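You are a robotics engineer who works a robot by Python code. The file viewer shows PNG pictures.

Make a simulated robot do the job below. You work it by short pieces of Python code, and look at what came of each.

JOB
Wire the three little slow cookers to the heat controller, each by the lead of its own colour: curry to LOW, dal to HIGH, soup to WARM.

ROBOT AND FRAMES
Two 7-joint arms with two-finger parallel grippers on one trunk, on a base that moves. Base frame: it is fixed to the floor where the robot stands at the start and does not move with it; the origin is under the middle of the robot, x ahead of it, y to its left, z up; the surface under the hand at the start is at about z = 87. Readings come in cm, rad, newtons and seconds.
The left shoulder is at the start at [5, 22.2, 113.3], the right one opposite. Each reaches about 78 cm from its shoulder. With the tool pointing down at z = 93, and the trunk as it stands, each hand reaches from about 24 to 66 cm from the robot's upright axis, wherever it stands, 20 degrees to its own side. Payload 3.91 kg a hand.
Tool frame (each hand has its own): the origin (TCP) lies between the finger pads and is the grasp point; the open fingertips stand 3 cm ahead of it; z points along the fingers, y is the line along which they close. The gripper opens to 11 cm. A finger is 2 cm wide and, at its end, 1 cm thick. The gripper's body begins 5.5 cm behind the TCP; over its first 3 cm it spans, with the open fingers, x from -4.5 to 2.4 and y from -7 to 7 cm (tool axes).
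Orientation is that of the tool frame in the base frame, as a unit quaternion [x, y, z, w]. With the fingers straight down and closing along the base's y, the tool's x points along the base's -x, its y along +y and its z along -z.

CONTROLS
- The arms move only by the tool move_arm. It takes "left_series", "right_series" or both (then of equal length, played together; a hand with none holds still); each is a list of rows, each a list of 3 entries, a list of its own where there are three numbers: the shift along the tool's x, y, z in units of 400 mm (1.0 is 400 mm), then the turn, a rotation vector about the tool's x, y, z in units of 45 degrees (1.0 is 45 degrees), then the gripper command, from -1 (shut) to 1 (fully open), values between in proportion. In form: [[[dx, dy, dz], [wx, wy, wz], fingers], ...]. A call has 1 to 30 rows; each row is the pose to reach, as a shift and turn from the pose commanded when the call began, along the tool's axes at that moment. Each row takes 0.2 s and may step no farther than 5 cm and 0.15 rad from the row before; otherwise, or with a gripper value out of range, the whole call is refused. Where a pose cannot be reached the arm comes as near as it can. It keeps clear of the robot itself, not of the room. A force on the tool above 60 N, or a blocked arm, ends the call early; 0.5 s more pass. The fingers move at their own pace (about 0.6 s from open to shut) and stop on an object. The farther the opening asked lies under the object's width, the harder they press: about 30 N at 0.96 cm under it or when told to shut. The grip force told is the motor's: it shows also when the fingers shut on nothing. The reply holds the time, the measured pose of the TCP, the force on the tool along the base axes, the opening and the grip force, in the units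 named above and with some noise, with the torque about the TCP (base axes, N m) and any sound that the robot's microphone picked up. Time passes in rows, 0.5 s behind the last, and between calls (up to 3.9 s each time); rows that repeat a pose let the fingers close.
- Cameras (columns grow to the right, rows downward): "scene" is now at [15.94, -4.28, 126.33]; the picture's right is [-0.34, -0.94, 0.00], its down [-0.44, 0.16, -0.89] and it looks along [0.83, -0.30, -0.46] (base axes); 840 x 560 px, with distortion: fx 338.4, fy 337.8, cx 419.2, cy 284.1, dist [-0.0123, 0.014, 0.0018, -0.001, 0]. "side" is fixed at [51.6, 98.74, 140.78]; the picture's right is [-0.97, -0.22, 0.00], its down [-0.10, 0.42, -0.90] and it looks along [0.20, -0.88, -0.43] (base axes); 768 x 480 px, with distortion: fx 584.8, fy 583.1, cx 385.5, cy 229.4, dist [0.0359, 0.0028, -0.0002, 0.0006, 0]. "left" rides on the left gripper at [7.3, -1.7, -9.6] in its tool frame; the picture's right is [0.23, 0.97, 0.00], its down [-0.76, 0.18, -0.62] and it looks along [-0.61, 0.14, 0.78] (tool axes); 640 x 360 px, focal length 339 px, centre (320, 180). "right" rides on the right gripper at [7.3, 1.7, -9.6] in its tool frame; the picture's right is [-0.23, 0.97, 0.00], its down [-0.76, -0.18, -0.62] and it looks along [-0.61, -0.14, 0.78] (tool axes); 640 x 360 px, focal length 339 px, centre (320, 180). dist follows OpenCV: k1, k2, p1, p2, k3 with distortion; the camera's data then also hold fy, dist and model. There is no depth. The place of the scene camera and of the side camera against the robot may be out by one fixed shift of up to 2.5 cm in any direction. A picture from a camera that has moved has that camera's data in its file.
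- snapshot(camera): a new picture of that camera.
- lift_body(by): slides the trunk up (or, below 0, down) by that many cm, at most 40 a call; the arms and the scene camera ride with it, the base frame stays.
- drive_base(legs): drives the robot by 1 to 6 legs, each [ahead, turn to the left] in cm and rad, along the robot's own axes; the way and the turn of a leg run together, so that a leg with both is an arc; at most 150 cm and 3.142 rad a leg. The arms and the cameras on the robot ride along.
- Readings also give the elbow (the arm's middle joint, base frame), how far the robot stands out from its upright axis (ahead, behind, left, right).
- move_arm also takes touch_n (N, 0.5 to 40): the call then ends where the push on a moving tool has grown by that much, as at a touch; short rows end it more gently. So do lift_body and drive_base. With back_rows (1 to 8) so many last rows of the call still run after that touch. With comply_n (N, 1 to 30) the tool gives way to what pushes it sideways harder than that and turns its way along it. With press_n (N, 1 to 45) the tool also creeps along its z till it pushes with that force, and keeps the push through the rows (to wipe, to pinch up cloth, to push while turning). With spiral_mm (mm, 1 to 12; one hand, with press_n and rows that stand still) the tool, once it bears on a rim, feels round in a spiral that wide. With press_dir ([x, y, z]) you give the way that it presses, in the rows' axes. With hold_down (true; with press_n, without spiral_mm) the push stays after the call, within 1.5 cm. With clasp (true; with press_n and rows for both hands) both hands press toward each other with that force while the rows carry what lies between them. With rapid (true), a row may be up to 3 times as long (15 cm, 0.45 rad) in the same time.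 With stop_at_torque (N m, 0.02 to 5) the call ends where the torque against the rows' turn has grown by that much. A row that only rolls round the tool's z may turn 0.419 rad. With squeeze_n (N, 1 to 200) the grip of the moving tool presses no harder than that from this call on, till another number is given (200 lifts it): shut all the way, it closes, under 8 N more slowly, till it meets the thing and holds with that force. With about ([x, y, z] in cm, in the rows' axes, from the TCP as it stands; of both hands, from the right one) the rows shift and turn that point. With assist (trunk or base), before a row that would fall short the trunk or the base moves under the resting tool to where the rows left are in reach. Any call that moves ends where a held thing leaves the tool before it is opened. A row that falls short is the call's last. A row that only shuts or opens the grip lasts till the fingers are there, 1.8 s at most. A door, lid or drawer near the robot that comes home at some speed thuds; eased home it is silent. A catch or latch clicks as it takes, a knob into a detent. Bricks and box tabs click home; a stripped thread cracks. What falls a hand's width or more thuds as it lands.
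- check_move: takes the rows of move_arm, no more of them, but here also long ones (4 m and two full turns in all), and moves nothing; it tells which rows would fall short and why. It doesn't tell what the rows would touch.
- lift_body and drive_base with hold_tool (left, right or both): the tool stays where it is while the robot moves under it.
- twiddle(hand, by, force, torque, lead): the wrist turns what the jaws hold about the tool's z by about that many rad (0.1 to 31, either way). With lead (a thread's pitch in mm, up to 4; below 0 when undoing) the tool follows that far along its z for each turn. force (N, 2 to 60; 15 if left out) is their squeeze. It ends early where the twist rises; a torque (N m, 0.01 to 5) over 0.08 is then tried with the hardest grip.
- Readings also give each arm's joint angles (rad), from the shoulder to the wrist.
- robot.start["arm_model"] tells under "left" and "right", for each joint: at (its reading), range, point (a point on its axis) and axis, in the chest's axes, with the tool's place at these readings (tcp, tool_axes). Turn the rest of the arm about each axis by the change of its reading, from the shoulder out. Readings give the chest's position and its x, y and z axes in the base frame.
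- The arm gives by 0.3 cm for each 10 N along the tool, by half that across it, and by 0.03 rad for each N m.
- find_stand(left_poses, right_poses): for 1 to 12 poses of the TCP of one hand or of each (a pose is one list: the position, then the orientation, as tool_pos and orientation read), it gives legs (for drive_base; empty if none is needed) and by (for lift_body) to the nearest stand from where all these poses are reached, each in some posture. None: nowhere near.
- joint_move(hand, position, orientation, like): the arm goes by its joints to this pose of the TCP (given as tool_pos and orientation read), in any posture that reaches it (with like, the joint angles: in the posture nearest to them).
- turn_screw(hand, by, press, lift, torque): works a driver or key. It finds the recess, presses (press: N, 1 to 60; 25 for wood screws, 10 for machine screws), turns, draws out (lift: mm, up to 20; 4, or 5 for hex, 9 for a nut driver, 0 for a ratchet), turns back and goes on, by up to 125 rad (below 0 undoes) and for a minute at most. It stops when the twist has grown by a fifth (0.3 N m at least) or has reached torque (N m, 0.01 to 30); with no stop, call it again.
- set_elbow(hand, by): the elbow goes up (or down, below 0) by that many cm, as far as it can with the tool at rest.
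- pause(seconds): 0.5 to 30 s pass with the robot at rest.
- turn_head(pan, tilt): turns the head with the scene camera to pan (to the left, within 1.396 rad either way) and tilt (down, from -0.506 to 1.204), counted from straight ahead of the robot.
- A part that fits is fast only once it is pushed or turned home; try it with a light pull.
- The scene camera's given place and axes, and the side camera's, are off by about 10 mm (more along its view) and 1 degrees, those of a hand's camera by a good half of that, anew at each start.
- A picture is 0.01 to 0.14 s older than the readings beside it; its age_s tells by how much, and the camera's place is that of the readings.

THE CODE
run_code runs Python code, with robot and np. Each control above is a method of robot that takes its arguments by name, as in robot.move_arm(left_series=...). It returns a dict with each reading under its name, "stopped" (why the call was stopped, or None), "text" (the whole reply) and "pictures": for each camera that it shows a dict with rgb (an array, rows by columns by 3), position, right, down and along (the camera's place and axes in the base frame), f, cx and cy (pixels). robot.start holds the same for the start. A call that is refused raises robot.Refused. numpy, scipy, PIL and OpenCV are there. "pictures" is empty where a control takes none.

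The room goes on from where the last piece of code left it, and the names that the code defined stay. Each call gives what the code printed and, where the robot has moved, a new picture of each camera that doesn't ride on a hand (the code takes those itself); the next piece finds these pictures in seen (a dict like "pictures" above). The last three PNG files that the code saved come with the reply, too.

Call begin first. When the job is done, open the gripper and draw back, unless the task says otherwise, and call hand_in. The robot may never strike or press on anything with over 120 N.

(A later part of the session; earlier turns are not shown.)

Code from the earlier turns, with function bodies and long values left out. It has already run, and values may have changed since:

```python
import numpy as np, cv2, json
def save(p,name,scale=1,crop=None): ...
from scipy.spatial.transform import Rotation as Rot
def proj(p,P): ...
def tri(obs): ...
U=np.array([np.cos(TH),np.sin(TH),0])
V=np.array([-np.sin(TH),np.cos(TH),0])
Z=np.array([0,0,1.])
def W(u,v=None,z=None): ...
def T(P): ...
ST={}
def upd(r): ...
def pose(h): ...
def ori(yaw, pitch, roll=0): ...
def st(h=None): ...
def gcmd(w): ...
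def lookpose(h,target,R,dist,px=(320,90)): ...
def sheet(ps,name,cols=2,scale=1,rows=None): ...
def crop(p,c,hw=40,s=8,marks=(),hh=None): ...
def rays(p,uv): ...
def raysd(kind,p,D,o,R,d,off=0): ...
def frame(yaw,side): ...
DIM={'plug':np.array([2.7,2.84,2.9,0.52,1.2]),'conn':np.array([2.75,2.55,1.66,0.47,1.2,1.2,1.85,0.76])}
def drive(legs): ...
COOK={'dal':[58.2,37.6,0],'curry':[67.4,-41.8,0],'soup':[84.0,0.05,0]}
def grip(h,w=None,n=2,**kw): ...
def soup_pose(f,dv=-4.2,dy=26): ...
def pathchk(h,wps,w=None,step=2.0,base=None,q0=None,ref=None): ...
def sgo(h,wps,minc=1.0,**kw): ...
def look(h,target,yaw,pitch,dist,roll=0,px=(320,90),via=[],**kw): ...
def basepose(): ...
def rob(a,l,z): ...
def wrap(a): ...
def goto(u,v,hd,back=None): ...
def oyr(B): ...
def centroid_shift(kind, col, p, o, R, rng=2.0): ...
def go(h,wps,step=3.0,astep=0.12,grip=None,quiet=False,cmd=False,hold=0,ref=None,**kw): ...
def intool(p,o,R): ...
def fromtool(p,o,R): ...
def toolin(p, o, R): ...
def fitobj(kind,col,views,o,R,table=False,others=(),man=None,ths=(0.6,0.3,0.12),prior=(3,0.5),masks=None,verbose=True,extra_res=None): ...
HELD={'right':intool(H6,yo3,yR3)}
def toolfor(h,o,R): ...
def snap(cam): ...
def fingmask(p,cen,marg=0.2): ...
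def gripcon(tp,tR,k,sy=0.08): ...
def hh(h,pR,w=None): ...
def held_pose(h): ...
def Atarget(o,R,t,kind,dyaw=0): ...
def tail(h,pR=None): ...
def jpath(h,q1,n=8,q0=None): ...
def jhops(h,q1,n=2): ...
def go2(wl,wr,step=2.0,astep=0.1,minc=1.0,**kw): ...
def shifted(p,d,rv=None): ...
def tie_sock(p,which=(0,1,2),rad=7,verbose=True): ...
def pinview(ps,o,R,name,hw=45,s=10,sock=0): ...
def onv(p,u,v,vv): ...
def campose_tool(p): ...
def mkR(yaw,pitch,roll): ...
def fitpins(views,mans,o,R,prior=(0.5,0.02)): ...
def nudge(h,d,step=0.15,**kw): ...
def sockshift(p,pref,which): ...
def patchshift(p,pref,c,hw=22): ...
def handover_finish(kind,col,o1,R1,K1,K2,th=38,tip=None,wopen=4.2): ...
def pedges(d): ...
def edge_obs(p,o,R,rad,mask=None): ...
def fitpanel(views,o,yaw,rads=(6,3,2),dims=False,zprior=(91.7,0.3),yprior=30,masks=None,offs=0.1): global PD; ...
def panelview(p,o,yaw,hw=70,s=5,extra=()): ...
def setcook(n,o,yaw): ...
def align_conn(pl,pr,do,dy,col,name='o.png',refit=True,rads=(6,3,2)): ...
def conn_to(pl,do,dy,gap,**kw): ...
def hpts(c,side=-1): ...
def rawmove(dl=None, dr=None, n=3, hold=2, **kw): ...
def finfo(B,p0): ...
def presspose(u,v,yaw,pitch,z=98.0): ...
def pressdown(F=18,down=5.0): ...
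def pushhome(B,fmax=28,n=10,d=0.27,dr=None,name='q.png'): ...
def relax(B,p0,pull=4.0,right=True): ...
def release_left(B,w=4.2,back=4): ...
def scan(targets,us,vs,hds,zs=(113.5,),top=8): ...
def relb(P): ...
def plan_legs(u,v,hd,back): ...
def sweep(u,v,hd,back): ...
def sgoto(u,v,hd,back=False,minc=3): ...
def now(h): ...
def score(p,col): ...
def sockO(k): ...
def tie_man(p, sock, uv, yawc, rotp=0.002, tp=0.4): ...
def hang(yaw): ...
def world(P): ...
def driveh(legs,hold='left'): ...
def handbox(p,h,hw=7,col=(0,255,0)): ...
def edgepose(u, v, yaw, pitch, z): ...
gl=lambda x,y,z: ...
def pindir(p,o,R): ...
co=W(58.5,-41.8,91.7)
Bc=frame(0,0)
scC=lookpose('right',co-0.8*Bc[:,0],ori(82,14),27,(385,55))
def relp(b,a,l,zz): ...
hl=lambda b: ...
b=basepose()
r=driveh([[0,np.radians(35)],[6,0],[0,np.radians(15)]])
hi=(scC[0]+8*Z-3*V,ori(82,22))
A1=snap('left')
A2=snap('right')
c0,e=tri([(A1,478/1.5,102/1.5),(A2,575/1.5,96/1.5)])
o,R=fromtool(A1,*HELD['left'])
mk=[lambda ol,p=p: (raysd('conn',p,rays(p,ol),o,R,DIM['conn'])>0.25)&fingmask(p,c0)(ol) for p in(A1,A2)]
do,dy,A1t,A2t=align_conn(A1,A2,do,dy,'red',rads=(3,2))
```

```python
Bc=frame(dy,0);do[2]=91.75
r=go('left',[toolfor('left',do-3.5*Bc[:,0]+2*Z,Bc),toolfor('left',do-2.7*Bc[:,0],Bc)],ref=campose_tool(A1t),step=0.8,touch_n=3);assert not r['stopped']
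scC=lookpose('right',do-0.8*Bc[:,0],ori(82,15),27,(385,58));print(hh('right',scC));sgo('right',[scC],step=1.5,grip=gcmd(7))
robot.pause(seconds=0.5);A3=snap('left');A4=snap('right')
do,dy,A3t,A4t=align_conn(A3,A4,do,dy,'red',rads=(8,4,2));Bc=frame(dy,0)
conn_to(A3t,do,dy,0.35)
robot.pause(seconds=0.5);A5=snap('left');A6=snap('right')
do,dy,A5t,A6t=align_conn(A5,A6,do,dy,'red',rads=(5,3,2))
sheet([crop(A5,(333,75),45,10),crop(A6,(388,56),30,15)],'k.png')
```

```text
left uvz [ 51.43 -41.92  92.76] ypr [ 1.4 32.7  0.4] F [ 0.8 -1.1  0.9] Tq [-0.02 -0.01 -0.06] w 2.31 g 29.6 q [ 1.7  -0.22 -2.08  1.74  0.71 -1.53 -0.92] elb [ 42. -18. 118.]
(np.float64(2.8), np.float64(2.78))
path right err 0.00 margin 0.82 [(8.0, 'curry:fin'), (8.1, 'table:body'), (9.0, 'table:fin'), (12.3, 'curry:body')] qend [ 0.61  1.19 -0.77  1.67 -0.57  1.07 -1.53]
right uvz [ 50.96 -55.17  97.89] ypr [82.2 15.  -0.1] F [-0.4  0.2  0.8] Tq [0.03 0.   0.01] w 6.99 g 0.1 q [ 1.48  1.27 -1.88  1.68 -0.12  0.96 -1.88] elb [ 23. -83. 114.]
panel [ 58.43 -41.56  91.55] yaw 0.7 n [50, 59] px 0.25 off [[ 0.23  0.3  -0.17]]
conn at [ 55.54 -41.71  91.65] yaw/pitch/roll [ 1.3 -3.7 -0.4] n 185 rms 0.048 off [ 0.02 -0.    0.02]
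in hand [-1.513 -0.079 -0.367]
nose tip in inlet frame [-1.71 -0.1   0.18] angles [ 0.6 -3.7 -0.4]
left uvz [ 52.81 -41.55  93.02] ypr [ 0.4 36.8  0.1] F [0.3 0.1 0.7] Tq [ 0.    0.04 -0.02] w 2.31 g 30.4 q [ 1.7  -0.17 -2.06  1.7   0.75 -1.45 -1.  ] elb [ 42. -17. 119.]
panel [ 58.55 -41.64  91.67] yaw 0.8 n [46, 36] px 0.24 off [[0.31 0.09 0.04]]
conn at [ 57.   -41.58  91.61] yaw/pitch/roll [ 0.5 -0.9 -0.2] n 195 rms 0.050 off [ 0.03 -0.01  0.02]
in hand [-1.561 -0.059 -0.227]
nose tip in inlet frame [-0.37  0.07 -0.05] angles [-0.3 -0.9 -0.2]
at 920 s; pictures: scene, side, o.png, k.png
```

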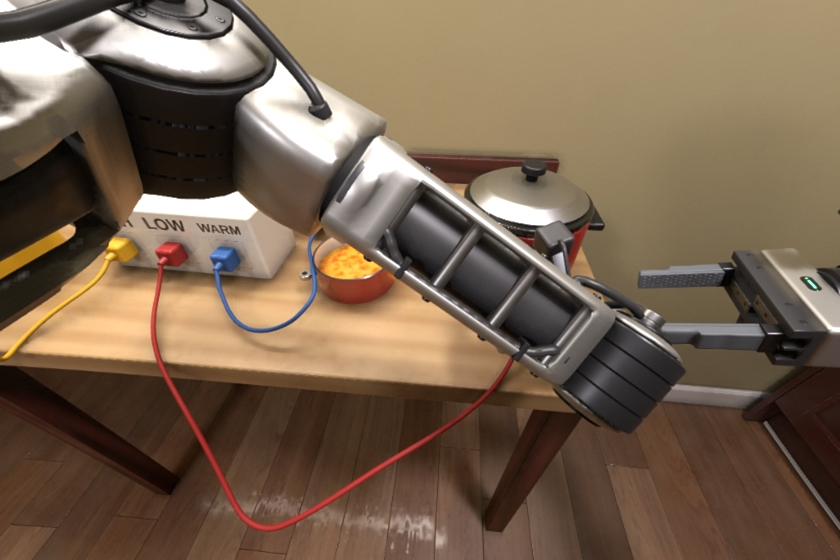

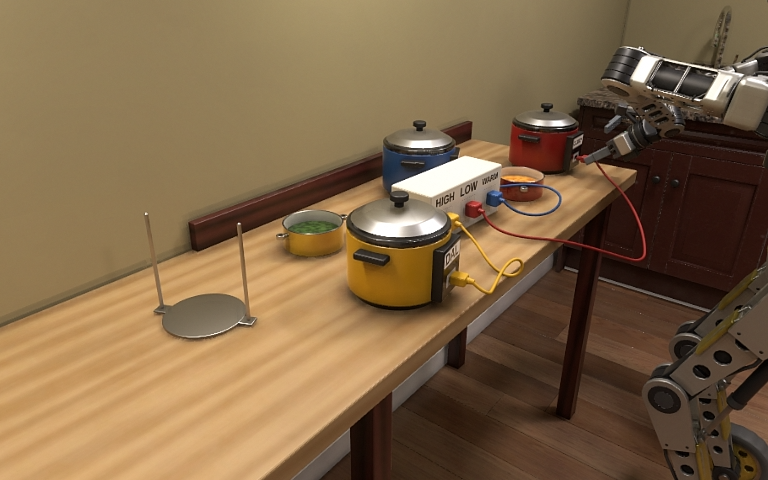

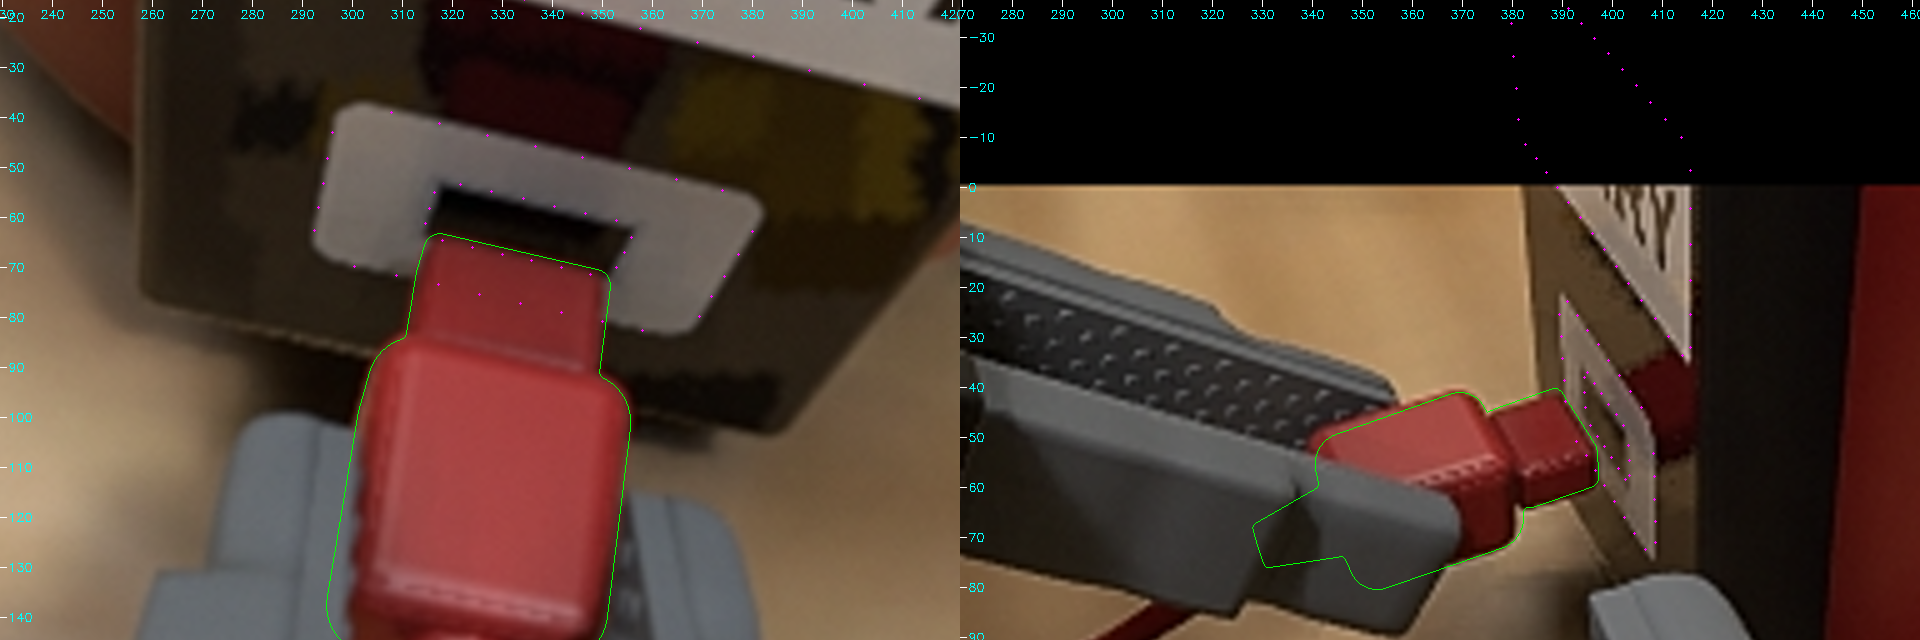

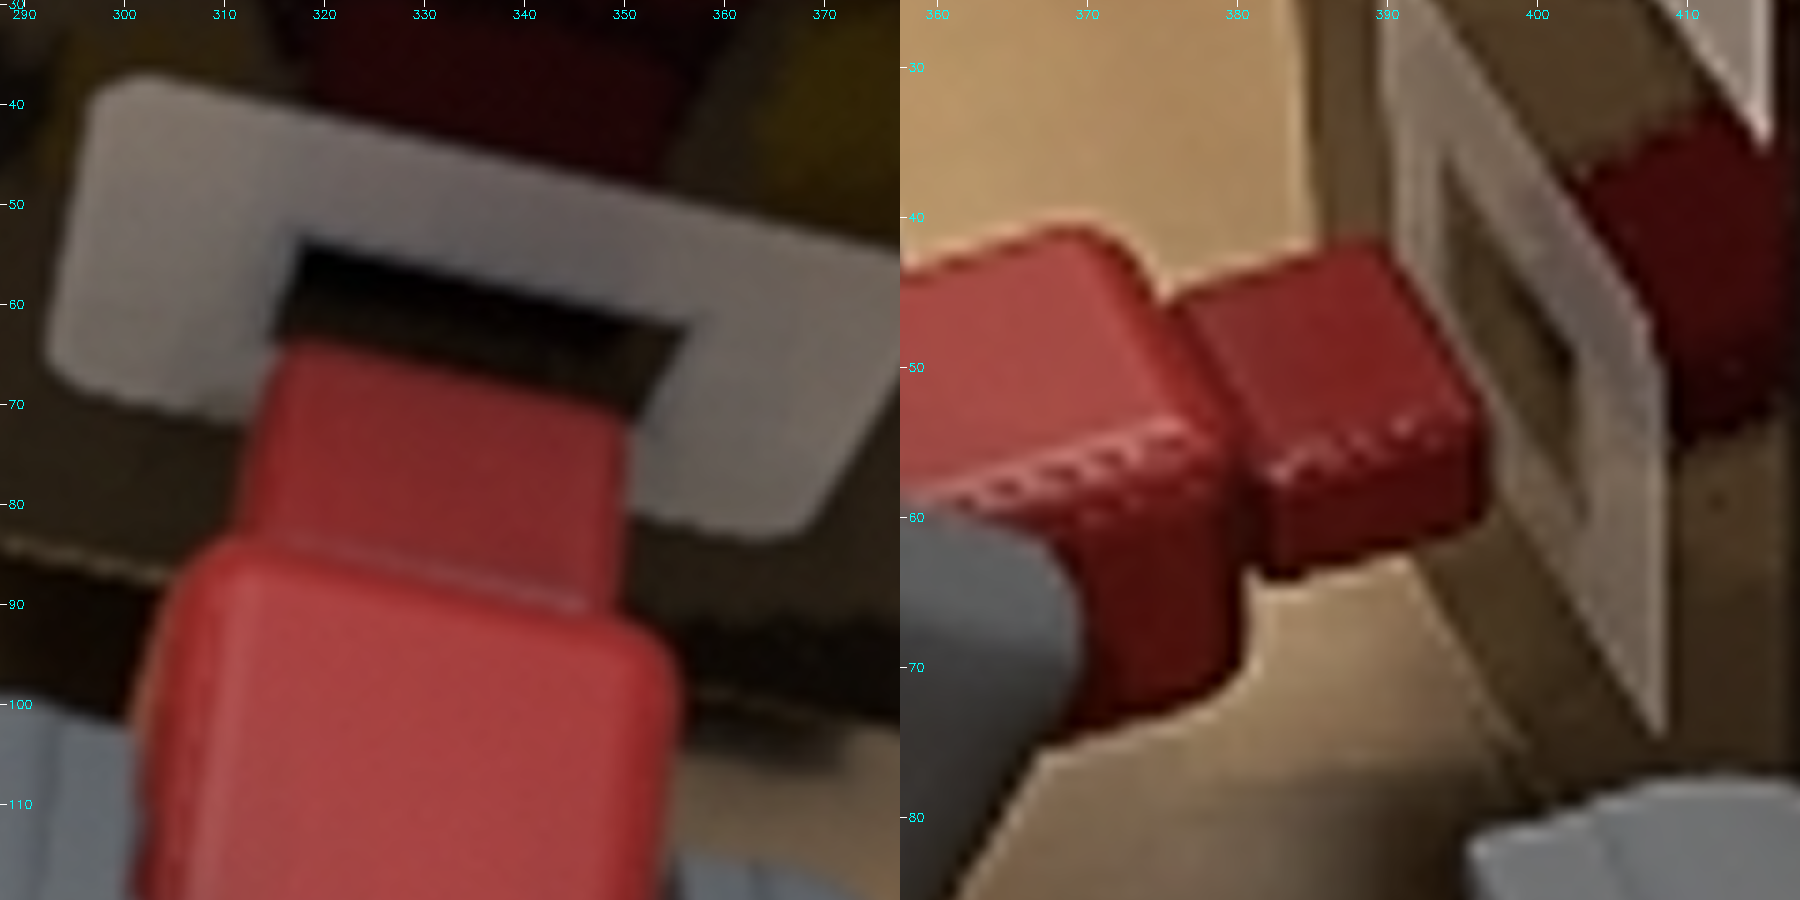

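```python
o,R=fromtool(A5t,*HELD['left'])
im=A6['rgb'].astype(float);red=im[...,0]-im[...,1]*1.25
def edge(xs,y0f,sign):
    P=[]
    for x in xs:
        y0=int(round(y0f(x)));col=im[y0-4:y0+5,x,1];g=np.diff(col)*sign;g=np.clip(g,0,None)**2
        P.append((x,y0-4+0.5+(g*np.arange(8)).sum()/g.sum()))
    P=np.array(P);return np.polyfit(P[:,0],P[:,1],1),P
for name,xs,f,sg,pt in [('body top far',range(357,368),lambda x:43.3-0.26*(x-358),-1,[(-2.0,1.05,0.7),(-0.6,1.05,0.7)]),('nose top far',range(377,386),lambda x:45-0.3*(x-377),-1,[(0.1,0.88,0.37),(1.0,0.88,0.37)]),('nose bottom',range(383,392),lambda x:64.3-0.27*(x-383),1,[(0.1,-0.88,-0.37),(1.0,-0.88,-0.37)]),('body bottom',range(368,378),lambda x:75-0.27*(x-368),1,[(-1.2,-1.05,-0.7),(-0.4,-1.05,-0.7)])]:
    k,P=edge(xs,f,sg);a,b=proj(A6t,o+np.array(pt)@Bc.T);print(name,'seen %.1f'%np.degrees(np.arctan(k[0])),'level %.1f'%np.degrees(np.arctan2(*(b-a)[::-1])))
a,b=proj(A6t,np.array([o,o+Bc@[np.cos(0.05),0,-np.sin(0.05)]]));a2,b2=proj(A6t,np.array([o,o+Bc[:,0]]));print('per 2.9deg down',np.degrees(np.arctan2(*(b-a)[::-1])-np.arctan2(*(b2-a2)[::-1])))
```

```text
body top far seen -13.0 level -18.8
nose top far seen -16.2 level -18.7
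nose bottom seen -15.0 level -18.5
body bottom seen -17.1 level -18.5
per 2.9deg down 2.3892308617981857
at 920 s; pictures: none, as the robot has not moved
```

```python
tip=o+1.18*R[:,0];Rn=frame(oyr(R)[0],0)@Rot.from_euler('y',3.8,degrees=True).as_matrix();on=tip-1.18*Rn[:,0]
HELD['left']=intool(A5t,on,Rn);print(toolin(A5t,on,Rn))
Bc=frame(dy,0);conn_to(A5t,do,dy,0.35)
robot.pause(seconds=0.5);A5=snap('left');A6=snap('right')
do,dy,A5t,A6t=align_conn(A5,A6,do,dy,'red',rads=(5,3,2),refit=False)
sheet([crop(A5,(333,75),45,10),crop(A6,(388,56),30,15)],'k.png')
```

```text
(array([-1.534, -0.06 , -0.45 ]), array([[ 0.544, -0.001,  0.839],
       [ 0.001, -1.   , -0.001],
       [ 0.839,  0.002, -0.544]]))
left uvz [ 52.87 -41.9   92.69] ypr [ 0.8 32.7 -0.3] F [-0.   0.5  0.3] Tq [ 0.02  0.02 -0.02] w 2.31 g 29.7 q [ 1.69 -0.21 -2.1   1.7   0.69 -1.49 -0.96] elb [ 42. -18. 118.]
panel [ 58.45 -41.55  91.65] yaw 0.8 n [45, 35] px 0.24 off [[0.18 0.14 0.05]]
nose tip in inlet frame [-0.36 -0.14 -0.01] angles [-0.  -0.2  0.4]
at 922 s; pictures: scene, side, o.png, k.png
```

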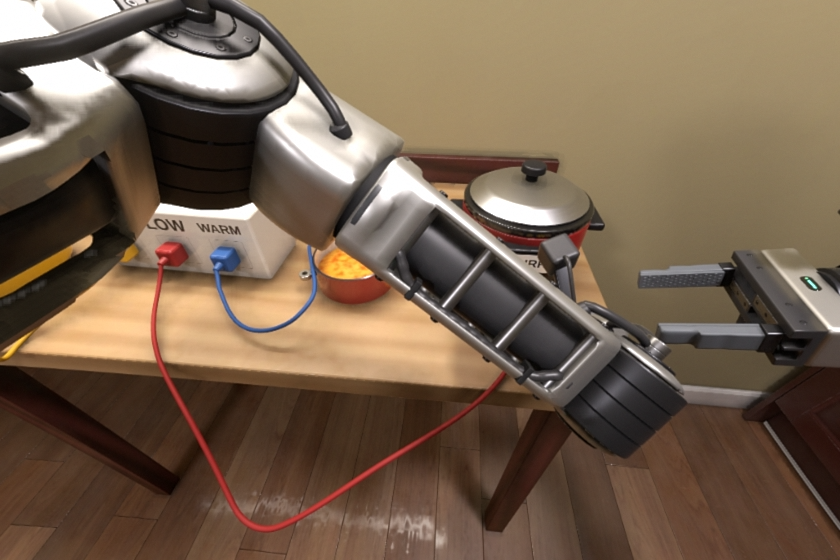

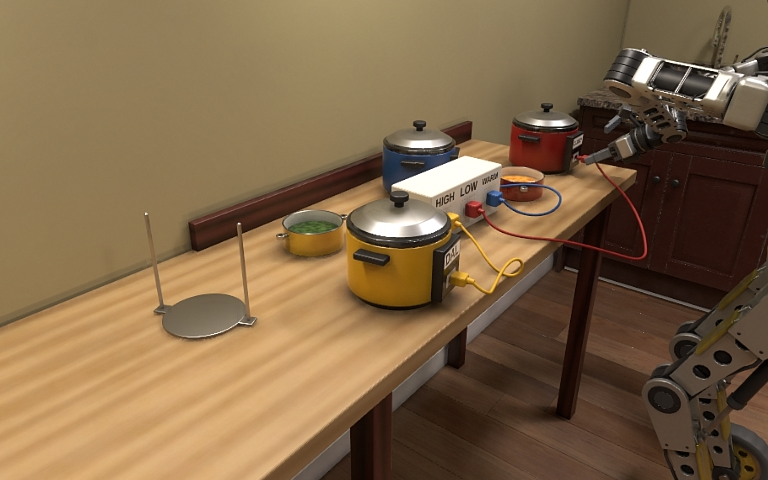

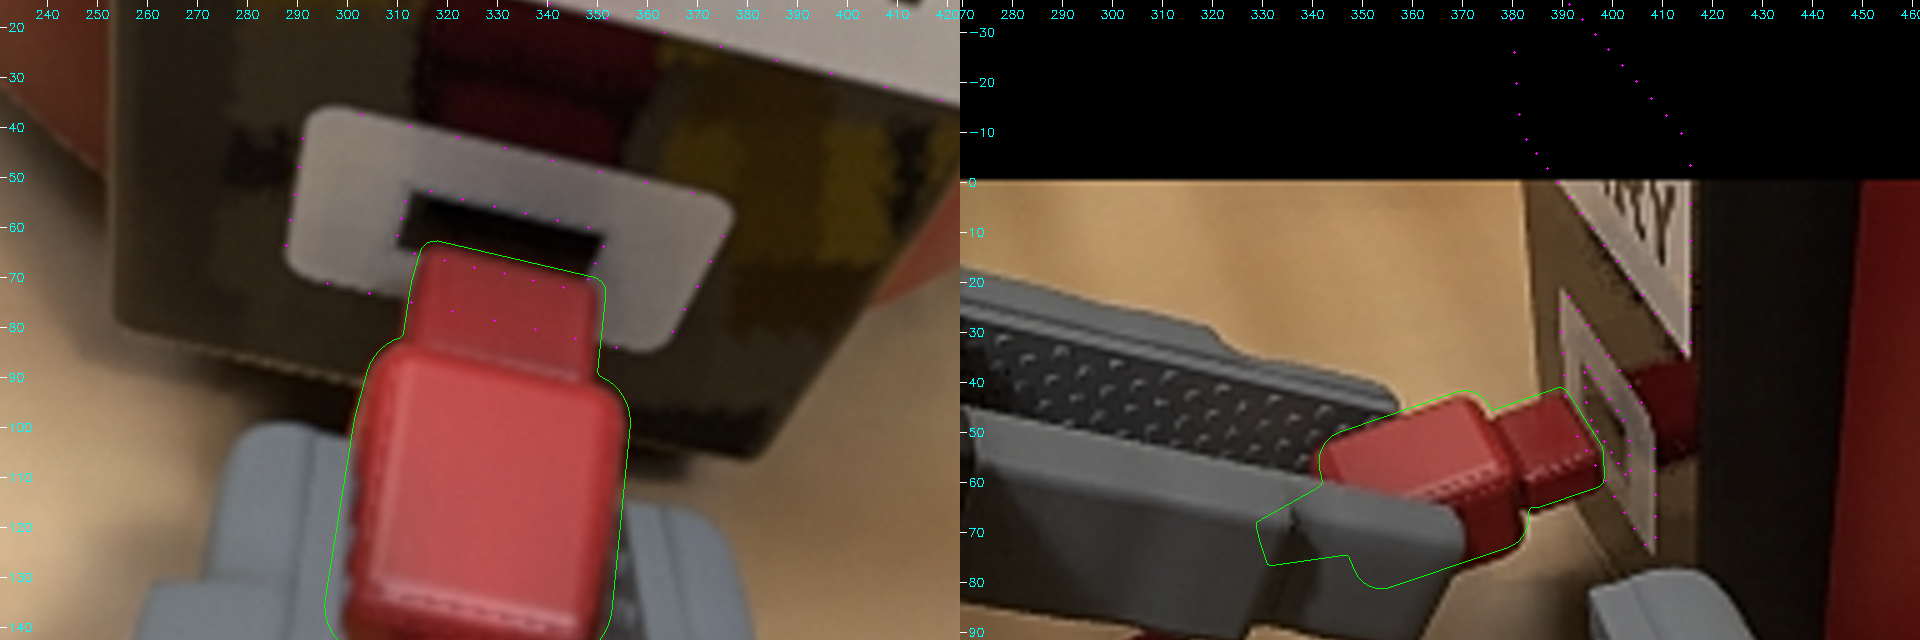

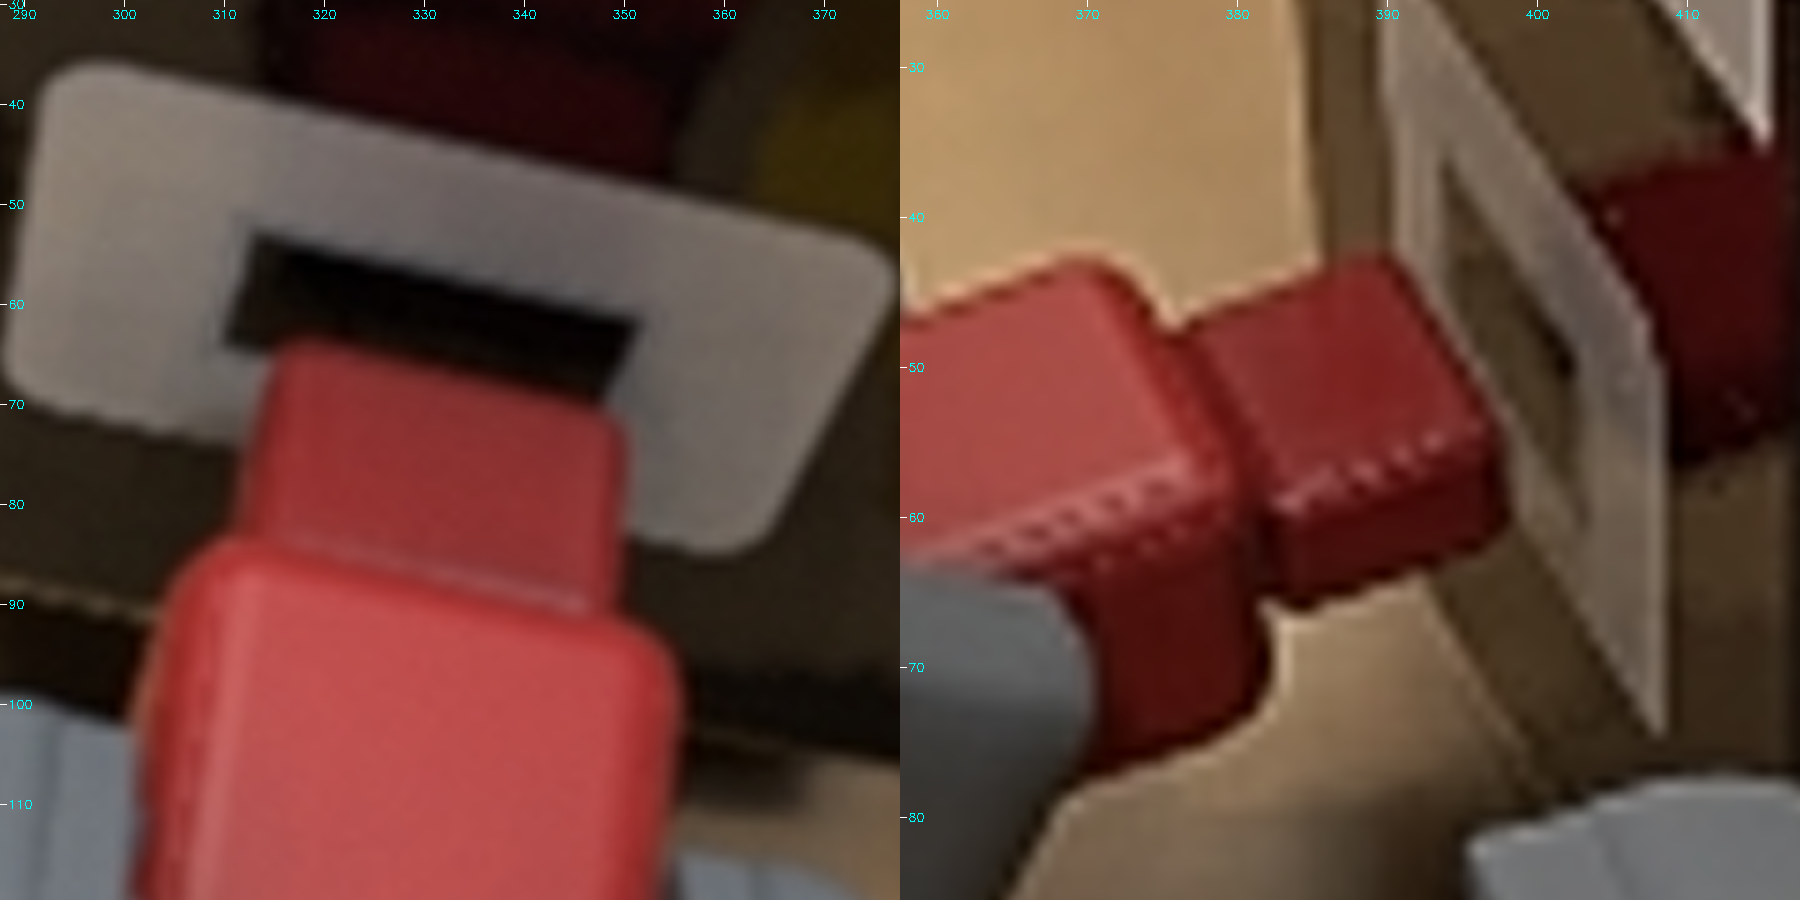

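```python
Bc=frame(dy,0);p0=pose('left')[0]
rawmove(Bc@np.array([0,0.12,0.04]),None,n=1,hold=2)
r=rawmove(1.0*Bc[:,0],None,n=9,hold=1,touch_n=3.5);finfo(Bc,p0)
robot.pause(seconds=0.5);A7=snap('left');A8=snap('right')
do7,dy7,A7t,A8t=align_conn(A7,A8,do,dy,'red',rads=(4,2),refit=False)
sheet([crop(A7,(333,80),45,10),crop(A8,(392,54),30,15)],'k.png');print(patchshift(A8,A6,(420,40)))
```

```text
>> stopped in row 8 (left hand): the force on the tool changed by as much as was asked; the commanded pose now lies on the row's line, as far along as the tool got []
travel 0.49 FL [ 0.7 -0.5  1.4] TL [-0.01 -0.14  0.  ] FR [-0.9 -0.3  0.4] TR [ 0.    0.   -0.04] [ 0.6 32.6 -0.2] [82.2 15.  -0.1]
panel [ 58.54 -41.55  91.45] yaw 0.7 n [39, 29] px 0.18 off [[ 0.26  0.09 -0.12]]
nose tip in inlet frame [0.24 0.01 0.1 ] angles [-0.  -0.5  0.4]
(array([ 0.  , -0.25]), 0.97)
at 925 s; pictures: scene, side, o.png, k.png
```

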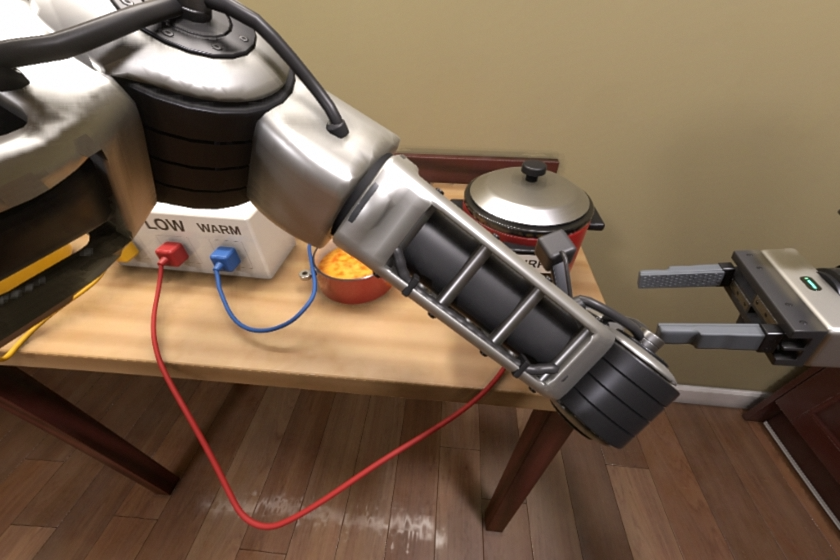

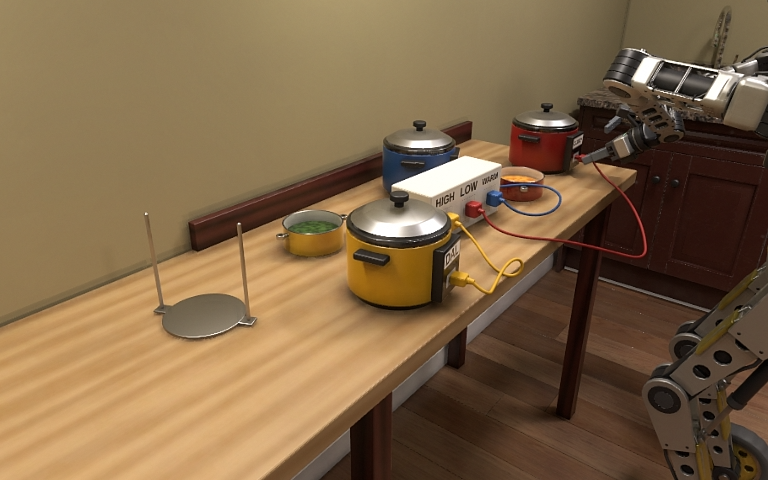

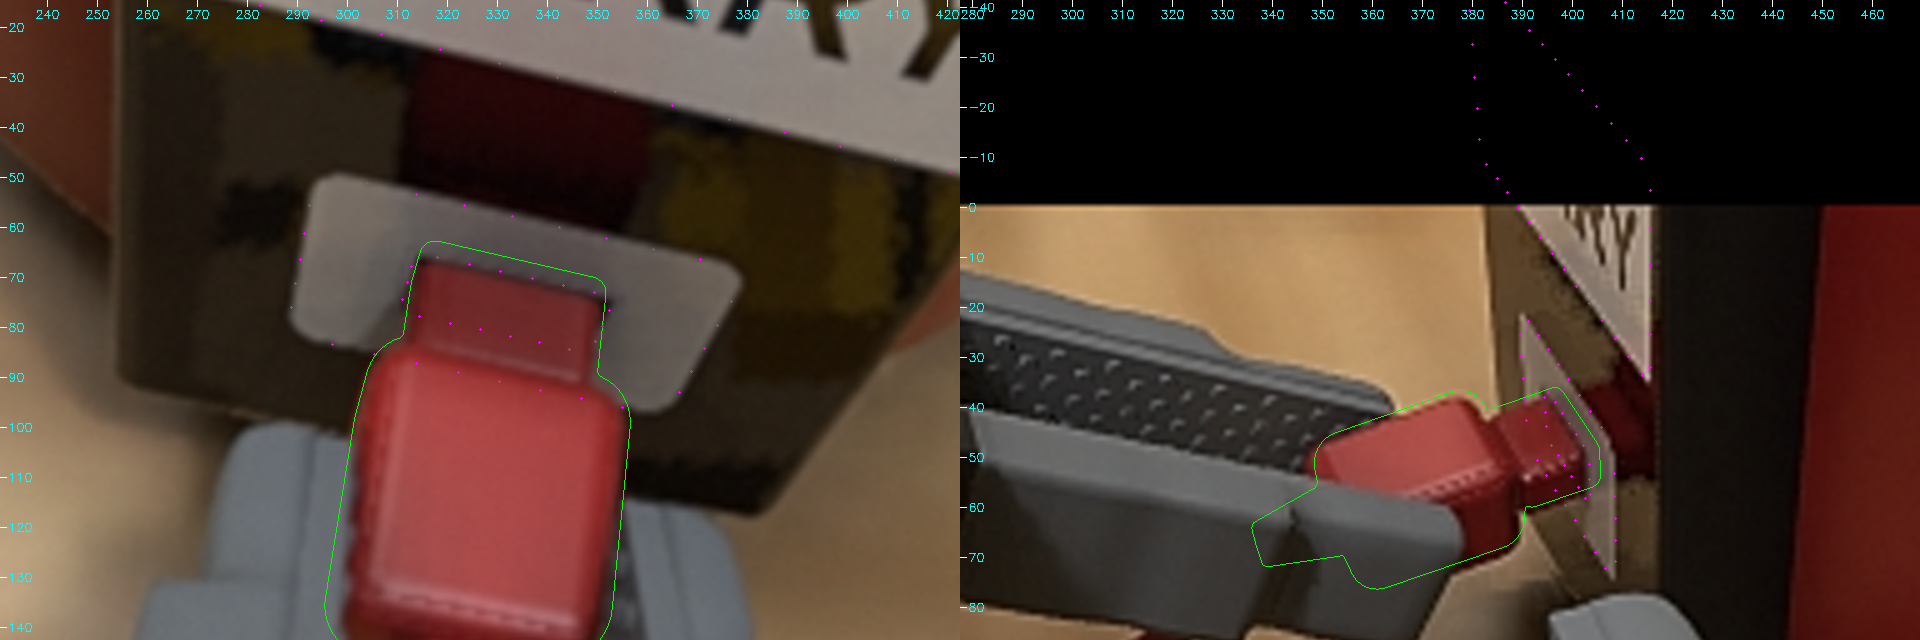

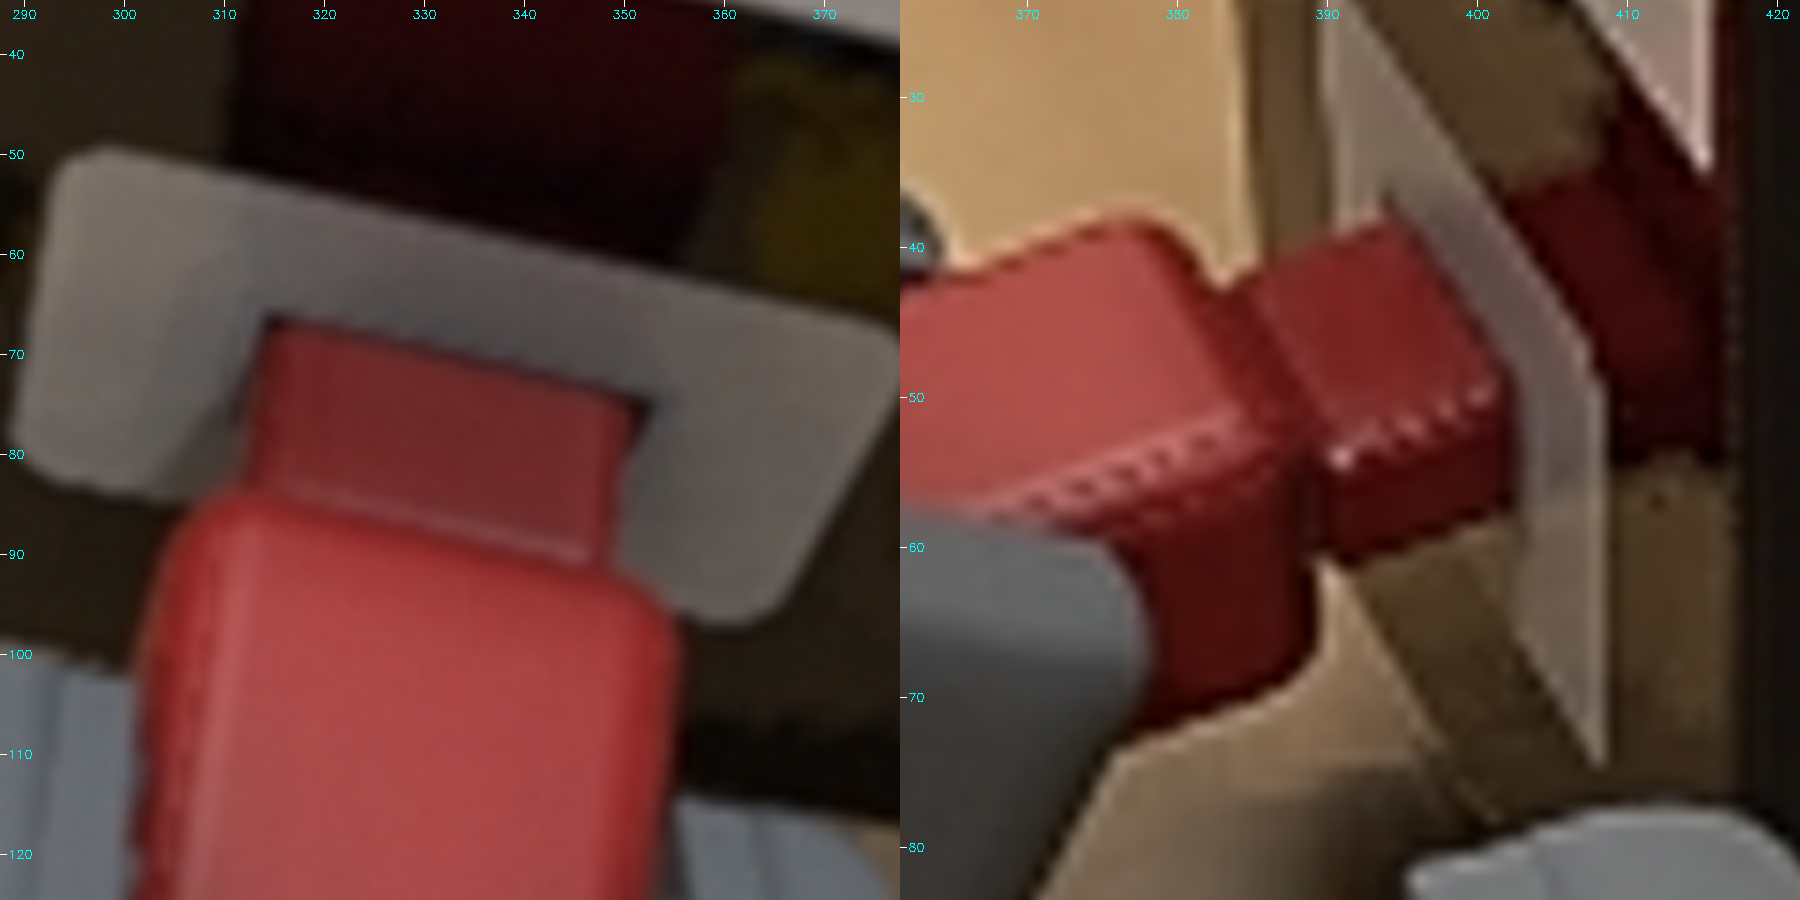

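```python
for i in range(5):
    f=Bc.T@ST['left_contact_force'];lat=np.clip(f[1:]*0.015,-0.05,0.05)
    r=rawmove(Bc@np.r_[0.12,lat],None,n=2,hold=3);finfo(Bc,p0)
    if -Bc[:,0]@ST['left_contact_force']>5.0: break
A7=snap('left');A8=snap('right');sheet([crop(A7,(333,80),45,10),crop(A8,(392,54),30,15)],'k.png');print(patchshift(A8,A6,(420,40)))
kc=T(do+9.9*Bc[:,0]);print(kc)
pk=edgepose(kc[0],kc[1],72,60,105.2);pre=(pk[0]+3*Z-2.0*pk[1][:,2],pk[1])
p,R=pose('right');wps=[(p+14*Z-4*V+3*U,ori(78,35)),(pre[0]+2*Z-7*V,pre[1]),pre];print([hh('right',w_) for w_ in wps+[pk]])
pathchk('right',wps+[pk],w=0.3)
sgo('right',wps,step=2,grip=gcmd(4));now('right');st('left')
robot.pause(seconds=0.5);A10=snap('right')
Hm=np.array([W(kc[0]+1.5*np.cos(a),kc[1]+1.5*np.sin(a),105.0) for a in np.linspace(0,6.28,9)])
save(crop(A10,(320,90),130,4,proj(A10,Hm),hh=90),'c.png')
```

```text
travel 0.46 FL [-0.3 -0.1  3.1] TL [-0.04 -0.11  0.03] FR [-1.  -0.1  0.2] TR [-0.01 -0.    0.02] [ 0.5 32.6 -0.3] [82.2 15.  -0.1]
travel 0.51 FL [-2.5  1.   0.8] TL [ 0.03 -0.03 -0.02] FR [-0.8  0.6  0.4] TR [0.01 0.01 0.03] [ 0.6 32.9 -0.4] [82.2 15.  -0.1]
travel 0.52 FL [-3.7  0.4  1.4] TL [ 0.02  0.01 -0.02] FR [-0.4 -0.2 -0.3] TR [ 0.01 -0.03  0.01] [ 0.6 32.8 -0.3] [82.2 15.  -0.1]
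travel 0.64 FL [-3.3  0.4  0.1] TL [0.01 0.03 0.03] FR [ 0.4 -0.2  0.2] TR [-0.01 -0.01 -0.02] [ 0.5 32.9 -0.3] [82.2 15.  -0.1]
travel 0.90 FL [-4.3 -0.1  0.8] TL [-0.01  0.02  0.01] FR [0.2 0.4 0.6] TR [-0.02 -0.01 -0.01] [ 0.5 32.9 -0.3] [82.2 15.  -0.1]
(array([0.5 , 0.25]), 0.95)
[ 68.345 -41.42   91.651]
[(np.float64(11.0), np.float64(10.99)), (np.float64(15.32), np.float64(15.15)), (np.float64(12.7), np.float64(12.61)), (np.float64(11.32), np.float64(10.45))]
path right err 0.00 margin 0.52 [(-0.3, 'curry:fin'), (7.3, 'curry:body'), (10.2, 'table:body'), (10.7, 'table:fin')] qend [ 1.72  0.43 -1.52  1.02 -1.2   1.32 -0.68]
path right err 0.00 margin 0.52 [(4.4, 'curry:fin'), (10.2, 'table:body'), (10.7, 'table:fin'), (11.9, 'curry:body')] qend [ 1.82  0.42 -1.54  0.96 -1.12  1.4  -0.69]
right uvz [ 67.87 -43.   112.98] ypr [72.1 59.9  0.1] F [-0.2 -0.8  0.4] Tq [-0.04 -0.02  0.  ] w 3.97 g 0.1 q [ 1.99  0.4  -1.93  0.96 -0.79  1.26 -0.79] elb [ 39. -64. 126.]
right clear now [(4.4, 'curry:fin'), (11.9, 'curry:body'), (17.3, 'curry:cam'), (18.2, 'curry:wrist')]
left uvz [ 53.81 -41.63  92.93] ypr [ 0.3 32.8 -0.3] F [-3.4 -1.2  0.5] Tq [-0.01  0.02 -0.08] w 2.31 g 30.0 q [ 1.7  -0.19 -2.1   1.68  0.69 -1.46 -0.98] elb [ 42. -18. 118.]
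at 936 s; pictures: scene, side, k.png, c.png
```

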